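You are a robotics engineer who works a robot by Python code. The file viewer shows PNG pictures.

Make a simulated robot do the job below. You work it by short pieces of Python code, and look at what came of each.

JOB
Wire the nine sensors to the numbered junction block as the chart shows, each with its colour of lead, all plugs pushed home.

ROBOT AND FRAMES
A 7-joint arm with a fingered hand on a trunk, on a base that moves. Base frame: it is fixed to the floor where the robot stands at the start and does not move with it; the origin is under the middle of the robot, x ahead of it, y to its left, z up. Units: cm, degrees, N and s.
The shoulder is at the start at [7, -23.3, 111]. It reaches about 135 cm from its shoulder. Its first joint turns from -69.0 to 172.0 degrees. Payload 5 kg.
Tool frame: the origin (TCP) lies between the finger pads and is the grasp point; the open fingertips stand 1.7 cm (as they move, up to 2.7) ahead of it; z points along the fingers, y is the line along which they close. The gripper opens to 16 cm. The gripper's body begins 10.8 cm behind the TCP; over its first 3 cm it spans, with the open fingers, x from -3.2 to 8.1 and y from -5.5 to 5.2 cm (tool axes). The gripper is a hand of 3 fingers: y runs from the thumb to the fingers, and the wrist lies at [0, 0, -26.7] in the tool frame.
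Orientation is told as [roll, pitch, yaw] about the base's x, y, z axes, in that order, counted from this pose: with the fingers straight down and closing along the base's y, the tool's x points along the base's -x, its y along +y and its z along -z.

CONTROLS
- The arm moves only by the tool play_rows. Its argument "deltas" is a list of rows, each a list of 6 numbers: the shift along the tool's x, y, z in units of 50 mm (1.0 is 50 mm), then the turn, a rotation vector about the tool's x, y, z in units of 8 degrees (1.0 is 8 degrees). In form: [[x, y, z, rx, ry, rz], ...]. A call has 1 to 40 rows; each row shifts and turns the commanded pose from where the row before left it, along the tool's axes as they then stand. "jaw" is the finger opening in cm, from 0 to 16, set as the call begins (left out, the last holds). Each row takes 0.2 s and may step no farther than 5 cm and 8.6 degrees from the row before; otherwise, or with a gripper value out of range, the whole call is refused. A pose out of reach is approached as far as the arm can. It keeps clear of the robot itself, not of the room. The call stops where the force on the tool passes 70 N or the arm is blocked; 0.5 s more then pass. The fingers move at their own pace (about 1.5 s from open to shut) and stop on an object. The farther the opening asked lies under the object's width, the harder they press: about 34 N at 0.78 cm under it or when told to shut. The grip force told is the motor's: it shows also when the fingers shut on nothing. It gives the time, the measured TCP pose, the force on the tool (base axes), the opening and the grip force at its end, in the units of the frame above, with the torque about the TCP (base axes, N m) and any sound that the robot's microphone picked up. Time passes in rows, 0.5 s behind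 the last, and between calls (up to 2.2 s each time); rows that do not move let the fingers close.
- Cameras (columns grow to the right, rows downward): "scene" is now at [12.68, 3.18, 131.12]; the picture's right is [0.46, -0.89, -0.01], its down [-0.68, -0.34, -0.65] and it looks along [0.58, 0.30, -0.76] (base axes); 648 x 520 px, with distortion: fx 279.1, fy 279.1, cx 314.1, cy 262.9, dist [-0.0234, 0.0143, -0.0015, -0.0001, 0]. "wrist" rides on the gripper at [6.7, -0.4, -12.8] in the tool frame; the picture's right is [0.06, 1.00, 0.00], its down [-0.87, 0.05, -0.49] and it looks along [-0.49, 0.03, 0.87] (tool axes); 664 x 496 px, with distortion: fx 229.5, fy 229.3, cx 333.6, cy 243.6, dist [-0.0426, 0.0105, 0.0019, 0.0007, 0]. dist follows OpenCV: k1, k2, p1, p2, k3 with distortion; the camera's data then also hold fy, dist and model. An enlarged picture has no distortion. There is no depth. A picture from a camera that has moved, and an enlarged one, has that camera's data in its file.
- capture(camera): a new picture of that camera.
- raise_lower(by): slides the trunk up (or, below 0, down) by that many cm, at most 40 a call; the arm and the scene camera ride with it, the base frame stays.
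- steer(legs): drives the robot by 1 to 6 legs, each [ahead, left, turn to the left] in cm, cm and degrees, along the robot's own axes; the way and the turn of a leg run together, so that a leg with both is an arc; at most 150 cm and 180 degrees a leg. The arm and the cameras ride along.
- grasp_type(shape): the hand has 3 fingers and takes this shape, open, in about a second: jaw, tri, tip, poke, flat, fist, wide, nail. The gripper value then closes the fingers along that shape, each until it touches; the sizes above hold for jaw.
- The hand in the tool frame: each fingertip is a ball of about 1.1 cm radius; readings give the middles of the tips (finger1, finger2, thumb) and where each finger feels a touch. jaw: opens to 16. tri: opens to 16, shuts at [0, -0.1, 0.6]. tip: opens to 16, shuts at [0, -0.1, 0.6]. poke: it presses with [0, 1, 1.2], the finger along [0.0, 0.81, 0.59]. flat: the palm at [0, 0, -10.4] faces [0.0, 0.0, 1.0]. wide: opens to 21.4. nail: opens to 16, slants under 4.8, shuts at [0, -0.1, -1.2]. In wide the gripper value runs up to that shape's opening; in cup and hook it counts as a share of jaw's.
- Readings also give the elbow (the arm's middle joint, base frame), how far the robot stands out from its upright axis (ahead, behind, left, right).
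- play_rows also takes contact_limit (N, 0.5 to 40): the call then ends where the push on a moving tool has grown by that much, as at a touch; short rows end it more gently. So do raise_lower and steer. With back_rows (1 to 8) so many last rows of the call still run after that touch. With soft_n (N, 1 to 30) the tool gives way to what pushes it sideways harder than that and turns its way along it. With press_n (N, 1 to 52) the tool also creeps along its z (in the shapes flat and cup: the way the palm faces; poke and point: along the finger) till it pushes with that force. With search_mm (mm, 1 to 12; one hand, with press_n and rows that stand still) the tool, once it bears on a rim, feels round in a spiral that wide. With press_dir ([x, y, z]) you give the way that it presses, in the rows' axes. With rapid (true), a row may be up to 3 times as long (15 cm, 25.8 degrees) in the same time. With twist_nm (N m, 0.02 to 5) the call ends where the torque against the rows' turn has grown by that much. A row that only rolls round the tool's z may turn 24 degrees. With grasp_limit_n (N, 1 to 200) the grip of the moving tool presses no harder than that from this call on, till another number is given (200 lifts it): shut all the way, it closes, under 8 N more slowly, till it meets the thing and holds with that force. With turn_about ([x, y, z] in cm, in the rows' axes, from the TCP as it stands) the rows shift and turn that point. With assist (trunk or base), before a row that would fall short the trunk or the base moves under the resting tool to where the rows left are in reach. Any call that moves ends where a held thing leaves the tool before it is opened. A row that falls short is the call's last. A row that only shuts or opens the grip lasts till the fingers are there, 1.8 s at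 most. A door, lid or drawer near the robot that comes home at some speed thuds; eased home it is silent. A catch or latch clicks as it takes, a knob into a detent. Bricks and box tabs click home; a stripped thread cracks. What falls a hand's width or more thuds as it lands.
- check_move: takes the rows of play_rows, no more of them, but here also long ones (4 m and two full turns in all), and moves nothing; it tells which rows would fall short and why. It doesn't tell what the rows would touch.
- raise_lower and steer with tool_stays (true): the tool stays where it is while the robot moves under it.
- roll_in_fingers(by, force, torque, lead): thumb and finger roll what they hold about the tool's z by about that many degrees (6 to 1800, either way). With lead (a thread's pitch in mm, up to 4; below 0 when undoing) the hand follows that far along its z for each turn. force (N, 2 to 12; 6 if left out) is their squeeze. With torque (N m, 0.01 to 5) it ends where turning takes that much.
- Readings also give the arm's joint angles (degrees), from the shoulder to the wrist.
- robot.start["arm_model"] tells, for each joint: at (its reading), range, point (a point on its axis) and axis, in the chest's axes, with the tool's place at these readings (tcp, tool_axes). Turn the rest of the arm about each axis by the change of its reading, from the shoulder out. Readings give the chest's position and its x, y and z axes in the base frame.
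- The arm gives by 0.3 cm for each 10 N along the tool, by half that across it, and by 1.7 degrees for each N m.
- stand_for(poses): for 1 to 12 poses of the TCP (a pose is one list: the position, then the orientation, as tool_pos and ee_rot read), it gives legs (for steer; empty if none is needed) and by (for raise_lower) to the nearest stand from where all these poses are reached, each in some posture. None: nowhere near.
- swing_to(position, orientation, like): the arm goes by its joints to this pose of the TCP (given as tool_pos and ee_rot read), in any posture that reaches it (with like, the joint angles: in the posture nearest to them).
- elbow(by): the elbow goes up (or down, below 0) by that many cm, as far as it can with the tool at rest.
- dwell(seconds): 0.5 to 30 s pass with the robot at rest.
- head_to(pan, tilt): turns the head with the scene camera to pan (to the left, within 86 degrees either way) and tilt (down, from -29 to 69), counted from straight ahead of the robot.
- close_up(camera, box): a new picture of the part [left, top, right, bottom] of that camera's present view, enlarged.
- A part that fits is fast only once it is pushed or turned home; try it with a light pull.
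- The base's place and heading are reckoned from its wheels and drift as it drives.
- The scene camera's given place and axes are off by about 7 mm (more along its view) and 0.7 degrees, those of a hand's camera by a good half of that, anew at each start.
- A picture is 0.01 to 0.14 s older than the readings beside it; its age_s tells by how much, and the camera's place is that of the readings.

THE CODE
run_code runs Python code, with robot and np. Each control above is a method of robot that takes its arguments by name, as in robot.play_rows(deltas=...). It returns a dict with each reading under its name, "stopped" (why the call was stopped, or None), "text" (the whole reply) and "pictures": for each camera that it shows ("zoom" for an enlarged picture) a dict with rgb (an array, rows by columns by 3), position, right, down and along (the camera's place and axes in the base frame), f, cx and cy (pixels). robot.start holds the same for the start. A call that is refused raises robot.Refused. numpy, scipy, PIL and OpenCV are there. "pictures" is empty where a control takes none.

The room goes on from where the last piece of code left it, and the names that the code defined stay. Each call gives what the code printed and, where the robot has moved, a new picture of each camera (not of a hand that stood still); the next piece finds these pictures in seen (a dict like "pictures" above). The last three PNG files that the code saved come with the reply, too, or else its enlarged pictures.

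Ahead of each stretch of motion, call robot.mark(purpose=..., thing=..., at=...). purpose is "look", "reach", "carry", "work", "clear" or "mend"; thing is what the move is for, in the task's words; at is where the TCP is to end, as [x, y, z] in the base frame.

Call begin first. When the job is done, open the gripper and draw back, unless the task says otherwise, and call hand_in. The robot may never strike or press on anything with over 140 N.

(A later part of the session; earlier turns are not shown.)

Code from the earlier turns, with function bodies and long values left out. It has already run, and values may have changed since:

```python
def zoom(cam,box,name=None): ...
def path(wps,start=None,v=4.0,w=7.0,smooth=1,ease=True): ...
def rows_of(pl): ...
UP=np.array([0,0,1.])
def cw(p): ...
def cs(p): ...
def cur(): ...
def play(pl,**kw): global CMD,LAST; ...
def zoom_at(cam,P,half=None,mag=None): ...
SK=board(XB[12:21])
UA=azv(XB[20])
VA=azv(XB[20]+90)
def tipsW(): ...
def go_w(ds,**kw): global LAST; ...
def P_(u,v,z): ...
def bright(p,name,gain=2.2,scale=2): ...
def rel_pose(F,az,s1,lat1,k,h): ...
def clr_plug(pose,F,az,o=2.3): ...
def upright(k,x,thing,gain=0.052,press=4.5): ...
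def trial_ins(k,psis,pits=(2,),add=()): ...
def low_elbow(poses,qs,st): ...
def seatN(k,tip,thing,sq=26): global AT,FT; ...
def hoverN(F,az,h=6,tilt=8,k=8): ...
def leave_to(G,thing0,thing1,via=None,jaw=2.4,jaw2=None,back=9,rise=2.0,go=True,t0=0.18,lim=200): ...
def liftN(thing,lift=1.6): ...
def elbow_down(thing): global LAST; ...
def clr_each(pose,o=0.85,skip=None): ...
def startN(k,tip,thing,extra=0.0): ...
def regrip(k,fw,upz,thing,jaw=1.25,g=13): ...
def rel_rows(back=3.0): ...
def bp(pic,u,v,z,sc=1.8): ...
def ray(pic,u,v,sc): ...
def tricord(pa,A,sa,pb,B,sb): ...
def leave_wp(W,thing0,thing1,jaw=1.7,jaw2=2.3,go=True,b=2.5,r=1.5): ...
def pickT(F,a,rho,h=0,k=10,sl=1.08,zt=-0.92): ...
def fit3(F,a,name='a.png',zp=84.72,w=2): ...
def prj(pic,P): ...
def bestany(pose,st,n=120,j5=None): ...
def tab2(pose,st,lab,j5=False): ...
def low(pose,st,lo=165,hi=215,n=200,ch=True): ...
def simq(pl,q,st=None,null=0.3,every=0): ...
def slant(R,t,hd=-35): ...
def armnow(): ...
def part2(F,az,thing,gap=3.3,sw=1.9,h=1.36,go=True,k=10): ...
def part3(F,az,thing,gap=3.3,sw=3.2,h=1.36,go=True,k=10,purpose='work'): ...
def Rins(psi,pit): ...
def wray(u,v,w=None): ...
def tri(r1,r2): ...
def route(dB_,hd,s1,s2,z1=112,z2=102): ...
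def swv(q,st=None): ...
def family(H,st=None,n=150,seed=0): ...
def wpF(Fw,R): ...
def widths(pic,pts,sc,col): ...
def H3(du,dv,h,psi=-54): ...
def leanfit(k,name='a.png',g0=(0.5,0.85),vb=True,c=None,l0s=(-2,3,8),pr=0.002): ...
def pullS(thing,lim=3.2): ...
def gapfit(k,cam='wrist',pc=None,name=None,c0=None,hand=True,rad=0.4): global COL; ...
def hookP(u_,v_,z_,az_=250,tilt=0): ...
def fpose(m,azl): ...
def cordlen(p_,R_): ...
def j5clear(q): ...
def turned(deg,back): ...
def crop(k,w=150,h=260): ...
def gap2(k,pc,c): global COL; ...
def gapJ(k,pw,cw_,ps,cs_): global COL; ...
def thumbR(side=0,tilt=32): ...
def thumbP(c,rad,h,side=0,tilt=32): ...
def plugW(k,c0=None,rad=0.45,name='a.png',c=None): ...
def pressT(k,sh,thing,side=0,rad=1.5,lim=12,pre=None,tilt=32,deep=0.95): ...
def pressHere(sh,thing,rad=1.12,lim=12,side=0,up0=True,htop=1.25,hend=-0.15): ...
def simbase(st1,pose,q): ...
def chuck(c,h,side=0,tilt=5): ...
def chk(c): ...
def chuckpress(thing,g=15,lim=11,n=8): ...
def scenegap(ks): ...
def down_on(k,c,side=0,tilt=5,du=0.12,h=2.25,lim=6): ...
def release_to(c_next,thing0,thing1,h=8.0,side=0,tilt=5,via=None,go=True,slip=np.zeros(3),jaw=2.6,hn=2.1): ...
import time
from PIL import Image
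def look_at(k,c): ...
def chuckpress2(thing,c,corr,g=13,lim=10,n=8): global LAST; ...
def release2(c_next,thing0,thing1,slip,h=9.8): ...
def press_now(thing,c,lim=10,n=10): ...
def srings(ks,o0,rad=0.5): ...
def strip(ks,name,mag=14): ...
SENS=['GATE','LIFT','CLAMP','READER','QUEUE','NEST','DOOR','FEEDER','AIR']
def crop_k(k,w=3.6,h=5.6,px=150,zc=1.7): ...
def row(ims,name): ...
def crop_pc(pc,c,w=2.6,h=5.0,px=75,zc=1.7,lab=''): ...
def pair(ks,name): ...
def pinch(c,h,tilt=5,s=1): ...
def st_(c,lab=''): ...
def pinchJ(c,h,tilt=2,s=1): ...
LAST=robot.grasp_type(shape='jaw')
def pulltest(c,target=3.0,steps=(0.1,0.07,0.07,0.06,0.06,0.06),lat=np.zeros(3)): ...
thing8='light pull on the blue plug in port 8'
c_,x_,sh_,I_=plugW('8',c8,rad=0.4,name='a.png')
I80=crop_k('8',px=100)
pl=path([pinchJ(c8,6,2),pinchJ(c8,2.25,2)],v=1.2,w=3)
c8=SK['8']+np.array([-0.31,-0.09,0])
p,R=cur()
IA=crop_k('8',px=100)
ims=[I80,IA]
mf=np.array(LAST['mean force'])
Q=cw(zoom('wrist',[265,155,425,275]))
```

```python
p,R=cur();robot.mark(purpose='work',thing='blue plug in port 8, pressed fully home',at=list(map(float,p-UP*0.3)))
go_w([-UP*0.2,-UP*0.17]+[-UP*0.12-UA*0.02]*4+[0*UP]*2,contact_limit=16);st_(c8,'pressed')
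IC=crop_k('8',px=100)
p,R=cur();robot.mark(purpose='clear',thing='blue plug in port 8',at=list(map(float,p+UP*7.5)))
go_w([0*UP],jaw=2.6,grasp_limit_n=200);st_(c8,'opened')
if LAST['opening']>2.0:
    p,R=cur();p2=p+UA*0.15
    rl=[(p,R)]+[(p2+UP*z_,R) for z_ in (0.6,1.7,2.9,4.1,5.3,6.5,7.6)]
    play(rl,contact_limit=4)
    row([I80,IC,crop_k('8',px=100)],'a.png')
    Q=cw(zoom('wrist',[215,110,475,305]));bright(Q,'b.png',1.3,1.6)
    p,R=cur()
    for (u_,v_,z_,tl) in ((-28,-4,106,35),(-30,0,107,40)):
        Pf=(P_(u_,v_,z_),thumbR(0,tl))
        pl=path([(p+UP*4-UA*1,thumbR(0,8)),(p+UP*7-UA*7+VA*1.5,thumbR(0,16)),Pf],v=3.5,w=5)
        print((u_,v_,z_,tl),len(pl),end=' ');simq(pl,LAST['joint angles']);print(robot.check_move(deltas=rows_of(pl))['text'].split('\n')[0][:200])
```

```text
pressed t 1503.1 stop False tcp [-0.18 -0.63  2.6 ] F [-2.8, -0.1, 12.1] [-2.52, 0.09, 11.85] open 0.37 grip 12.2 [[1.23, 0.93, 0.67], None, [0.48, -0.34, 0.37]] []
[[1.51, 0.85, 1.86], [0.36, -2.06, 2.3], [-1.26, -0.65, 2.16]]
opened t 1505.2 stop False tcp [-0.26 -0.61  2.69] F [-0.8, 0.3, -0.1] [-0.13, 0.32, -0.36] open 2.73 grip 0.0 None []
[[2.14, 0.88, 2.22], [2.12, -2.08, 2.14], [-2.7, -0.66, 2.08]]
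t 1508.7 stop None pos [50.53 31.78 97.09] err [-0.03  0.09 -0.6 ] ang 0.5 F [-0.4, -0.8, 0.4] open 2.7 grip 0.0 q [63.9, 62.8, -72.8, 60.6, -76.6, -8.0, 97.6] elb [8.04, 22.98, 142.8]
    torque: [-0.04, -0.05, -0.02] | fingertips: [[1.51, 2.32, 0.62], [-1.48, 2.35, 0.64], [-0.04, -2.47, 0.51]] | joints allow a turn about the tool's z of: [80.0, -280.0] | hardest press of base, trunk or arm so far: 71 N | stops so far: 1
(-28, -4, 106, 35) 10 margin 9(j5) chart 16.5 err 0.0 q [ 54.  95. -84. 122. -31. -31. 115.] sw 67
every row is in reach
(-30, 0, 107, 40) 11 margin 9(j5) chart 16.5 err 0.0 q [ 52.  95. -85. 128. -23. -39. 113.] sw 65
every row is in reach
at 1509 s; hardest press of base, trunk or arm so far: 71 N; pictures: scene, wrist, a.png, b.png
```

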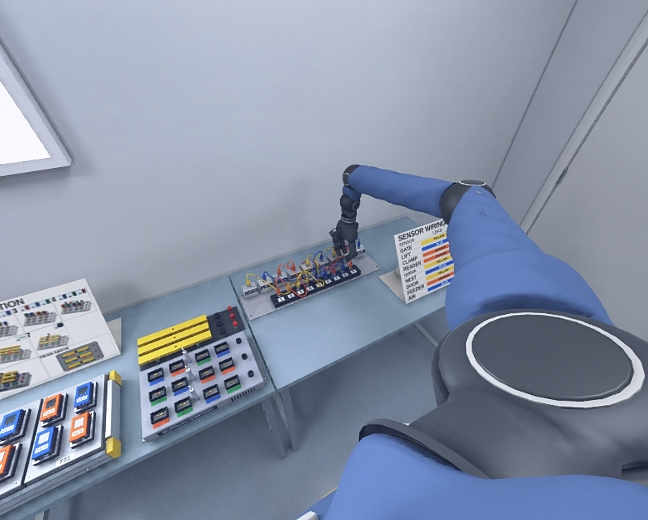

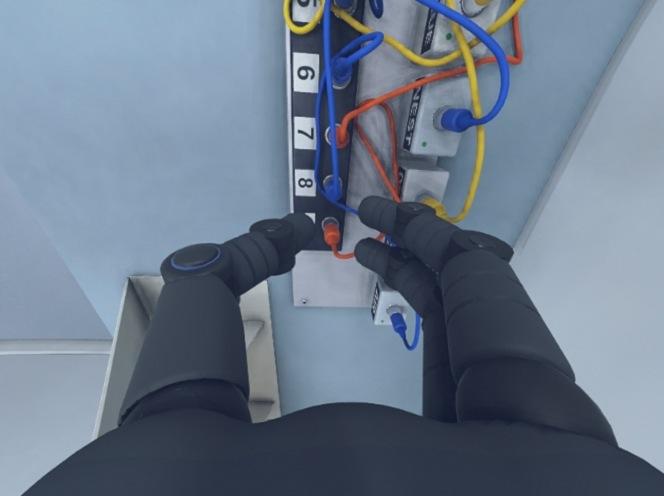

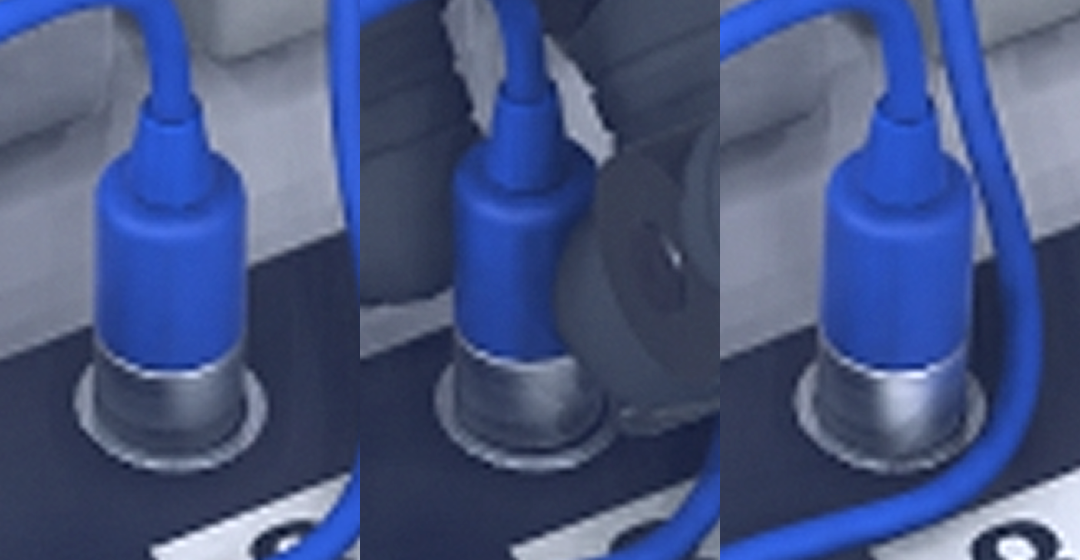

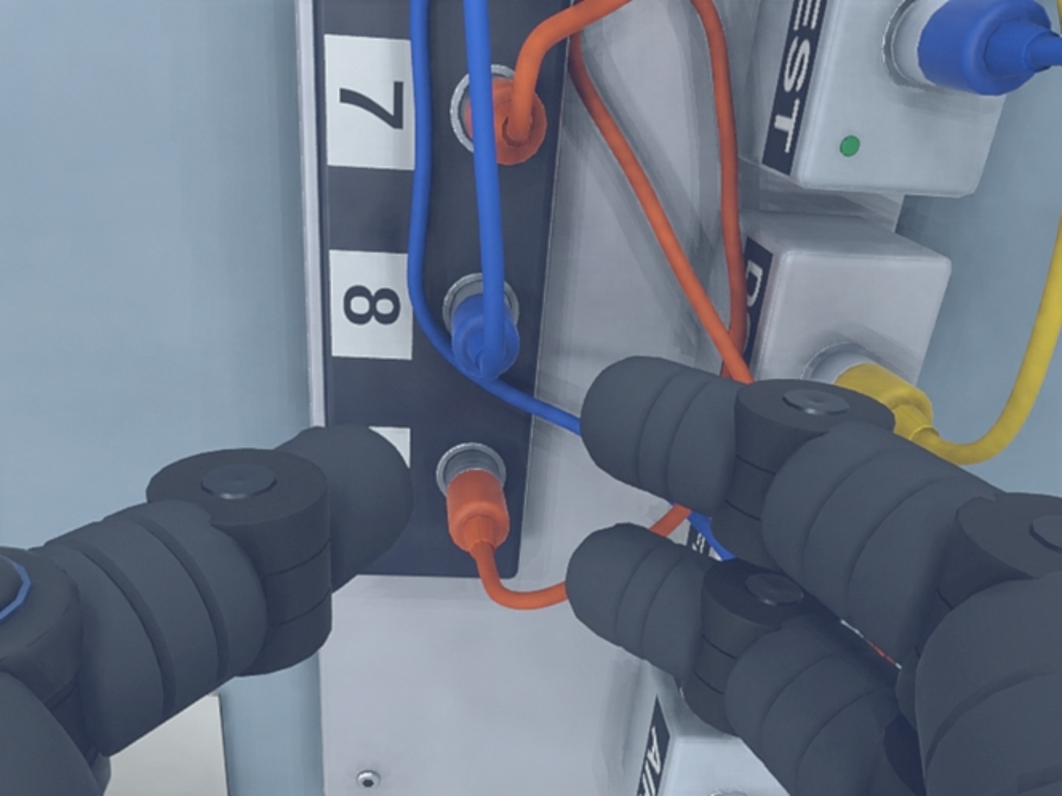

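```python
p,R=cur();Pf=(P_(-29,-3,106.5),thumbR(0,36))
pl=path([(p+UP*4-UA*1,thumbR(0,8)),(p+UP*7-UA*7+VA*1.5,thumbR(0,16)),Pf],v=3.2,w=5)
print(len(pl),robot.check_move(deltas=rows_of(pl))['text'].split('\n')[0])
robot.mark(purpose='clear',thing='the wired sensors and junction block',at=list(map(float,Pf[0])))
play(pl[:4]);play([cur()]+pl[4:],jaw=12)
strip(SENS,'a.png');strip([str(i) for i in range(1,10)],'b.png')
Q2=cs(zoom_at('scene',[SK['GATE']+UP*9+VA*3,SK['AIR']+UP*9-VA*3,SK['1']-UA*5,SK['9']-UA*5],mag=6));bright(Q2,'c.png',1.25,2.0)
```

```text
11 every row is in reach
t 1510.5 stop None pos [ 46.49  31.72 102.75] err [ 0.1  -0.32  0.12] ang 0.2 F [-0.1, -0.5, 0.2] open 2.7 grip 0.1 q [58.9, 75.1, -68.6, 82.8, -68.4, -10.6, 106.7] elb [-0.16, 14.56, 146.27]
    torque: [-0.02, -0.03, -0.01] | fingertips: [[1.51, 2.32, 0.62], [-1.48, 2.35, 0.64], [-0.04, -2.47, 0.51]] | joints allow a turn about the tool's z of: [70.0, -280.0] | hardest press of base, trunk or arm so far: 71 N | stops so far: 1
t 1513.0 stop None pos [ 29.13  40.76 106.5 ] err [0.06 0.49 0.  ] ang 0.5 F [-0.9, -0.1, 0.0] open 11.85 grip 0.0 q [44.5, 94.8, -74.1, 124.7, -30.9, -34.2, 116.8] elb [-14.41, 6.24, 155.78]
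    torque: [0.02, 0.01, 0.01] | fingertips: [[1.54, 6.99, 0.71], [-1.5, 7.12, 0.65], [-0.05, -7.23, 0.49]] | joints allow a turn about the tool's z of: [50.0, -280.0] | hardest press of base, trunk or arm so far: 71 N | stops so far: 1
at 1513 s; hardest press of base, trunk or arm so far: 71 N; pictures: scene, wrist, a.png, b.png, c.png
```

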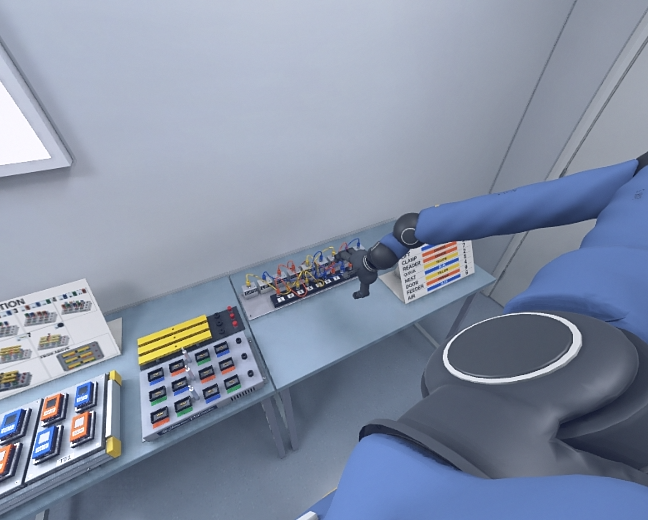

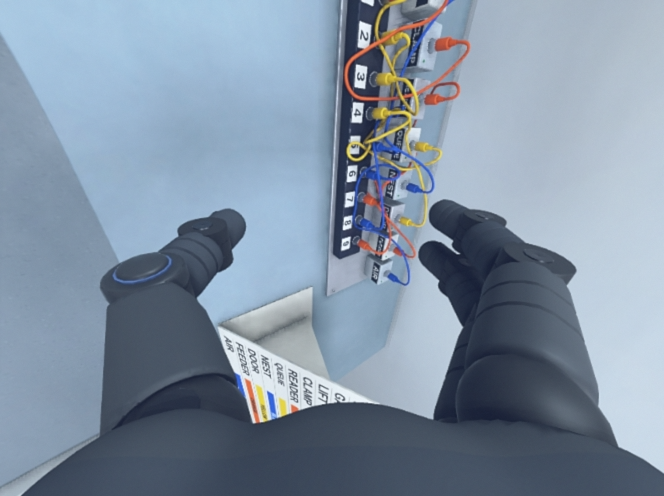

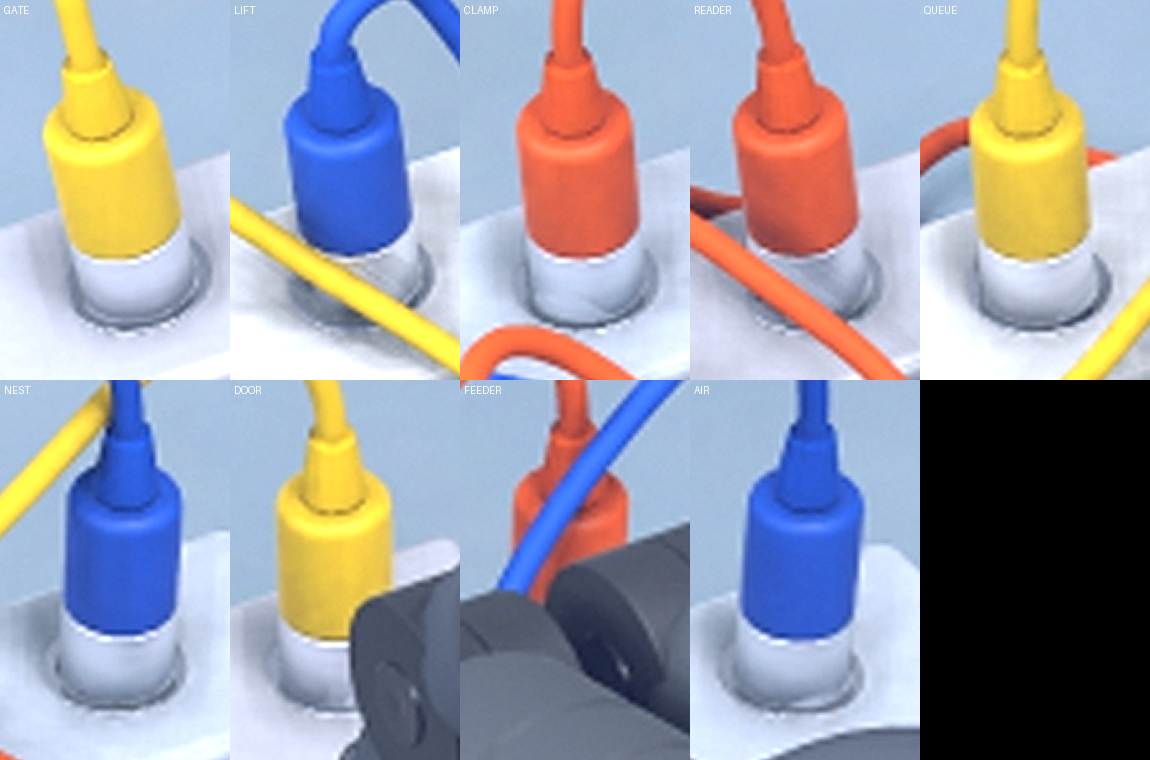

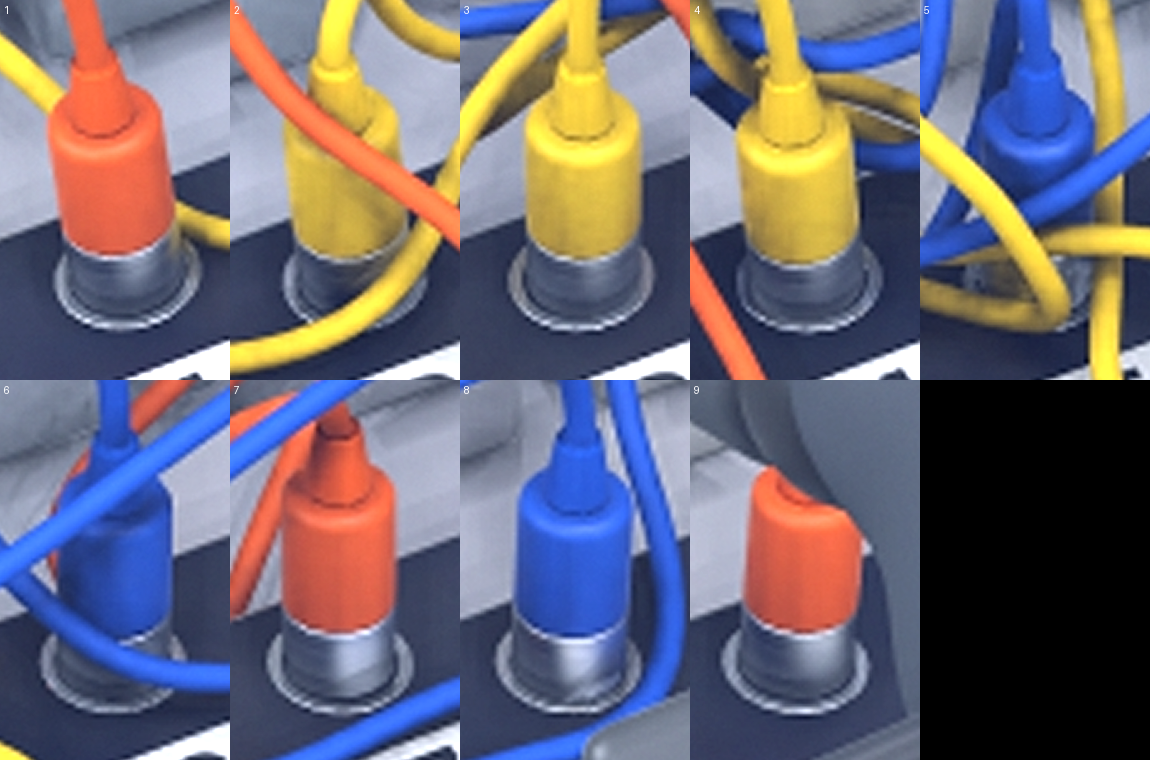

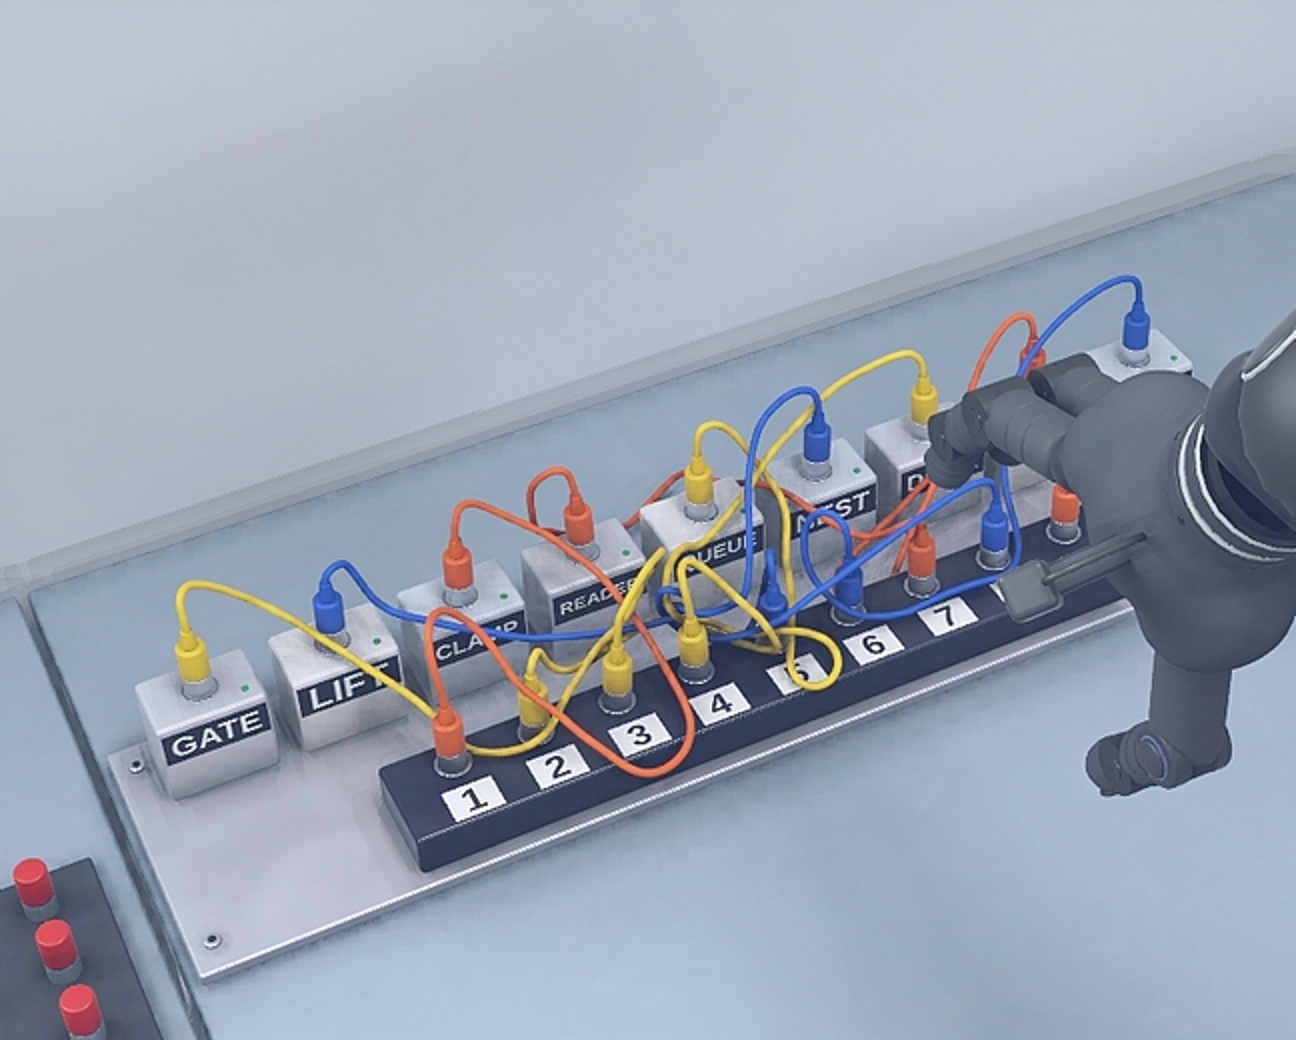

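```python
Q=cw(zoom('wrist',[320,160,470,295]));I=Image.fromarray(np.clip(Q['rgb']*1.25,0,255).astype('uint8')).rotate(90,expand=True);I.resize((I.size[0]*3//2,I.size[1]*3//2),Image.LANCZOS).save('a.png')
Q=zoom('scene',[385,228,485,308]);bright(cs(Q),'b.png',1.15,1.6)
print(np.min([np.linalg.norm(t-(SK[k]+UP*5)) for t in tipsW() for k in SK]).round(1),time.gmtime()[3:5])
```

```text
22.8 (15, 36)
at 1513 s; hardest press of base, trunk or arm so far: 71 N; pictures: a.png, b.png
```

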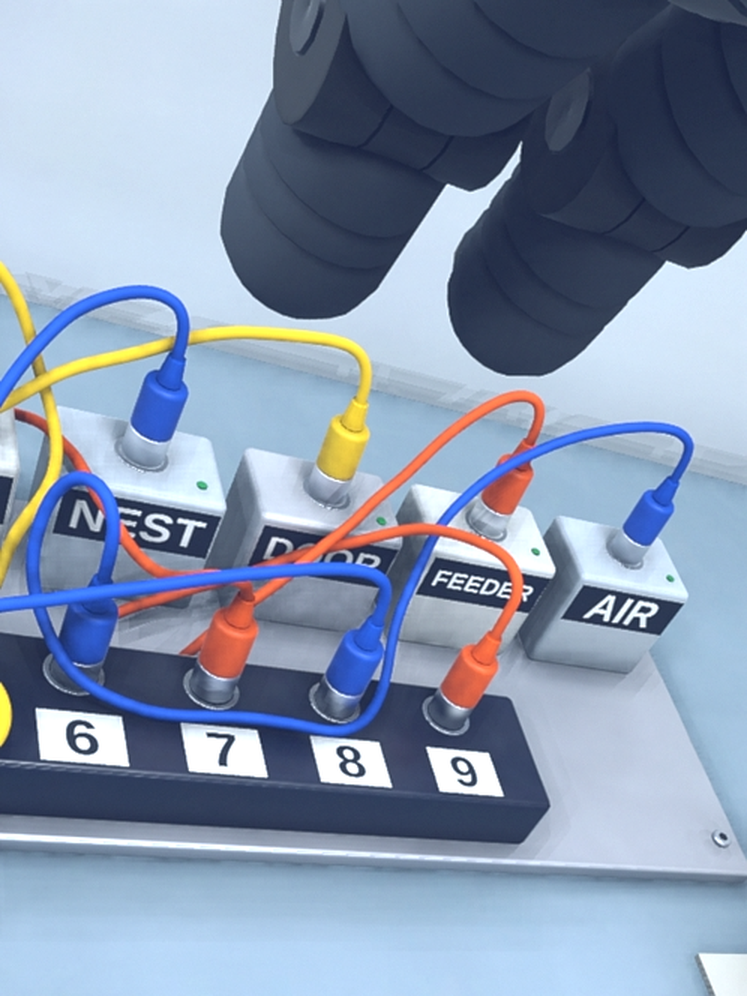

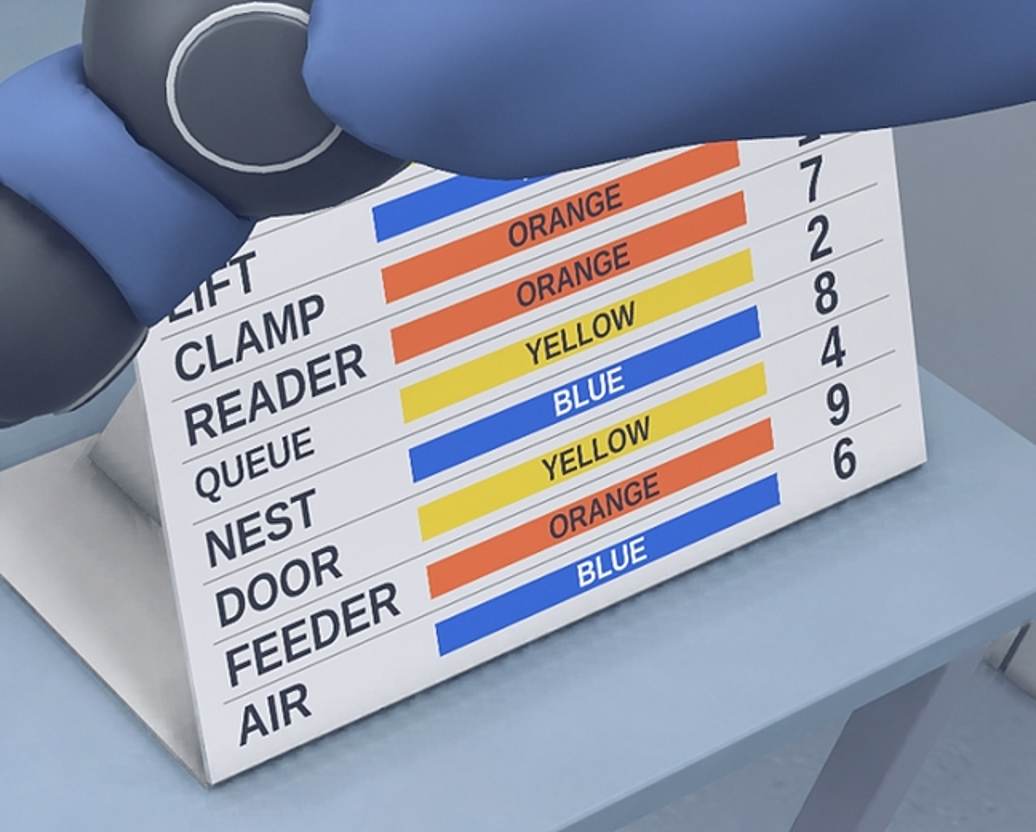

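Request:
hand_in()

```text
Handed in.
```

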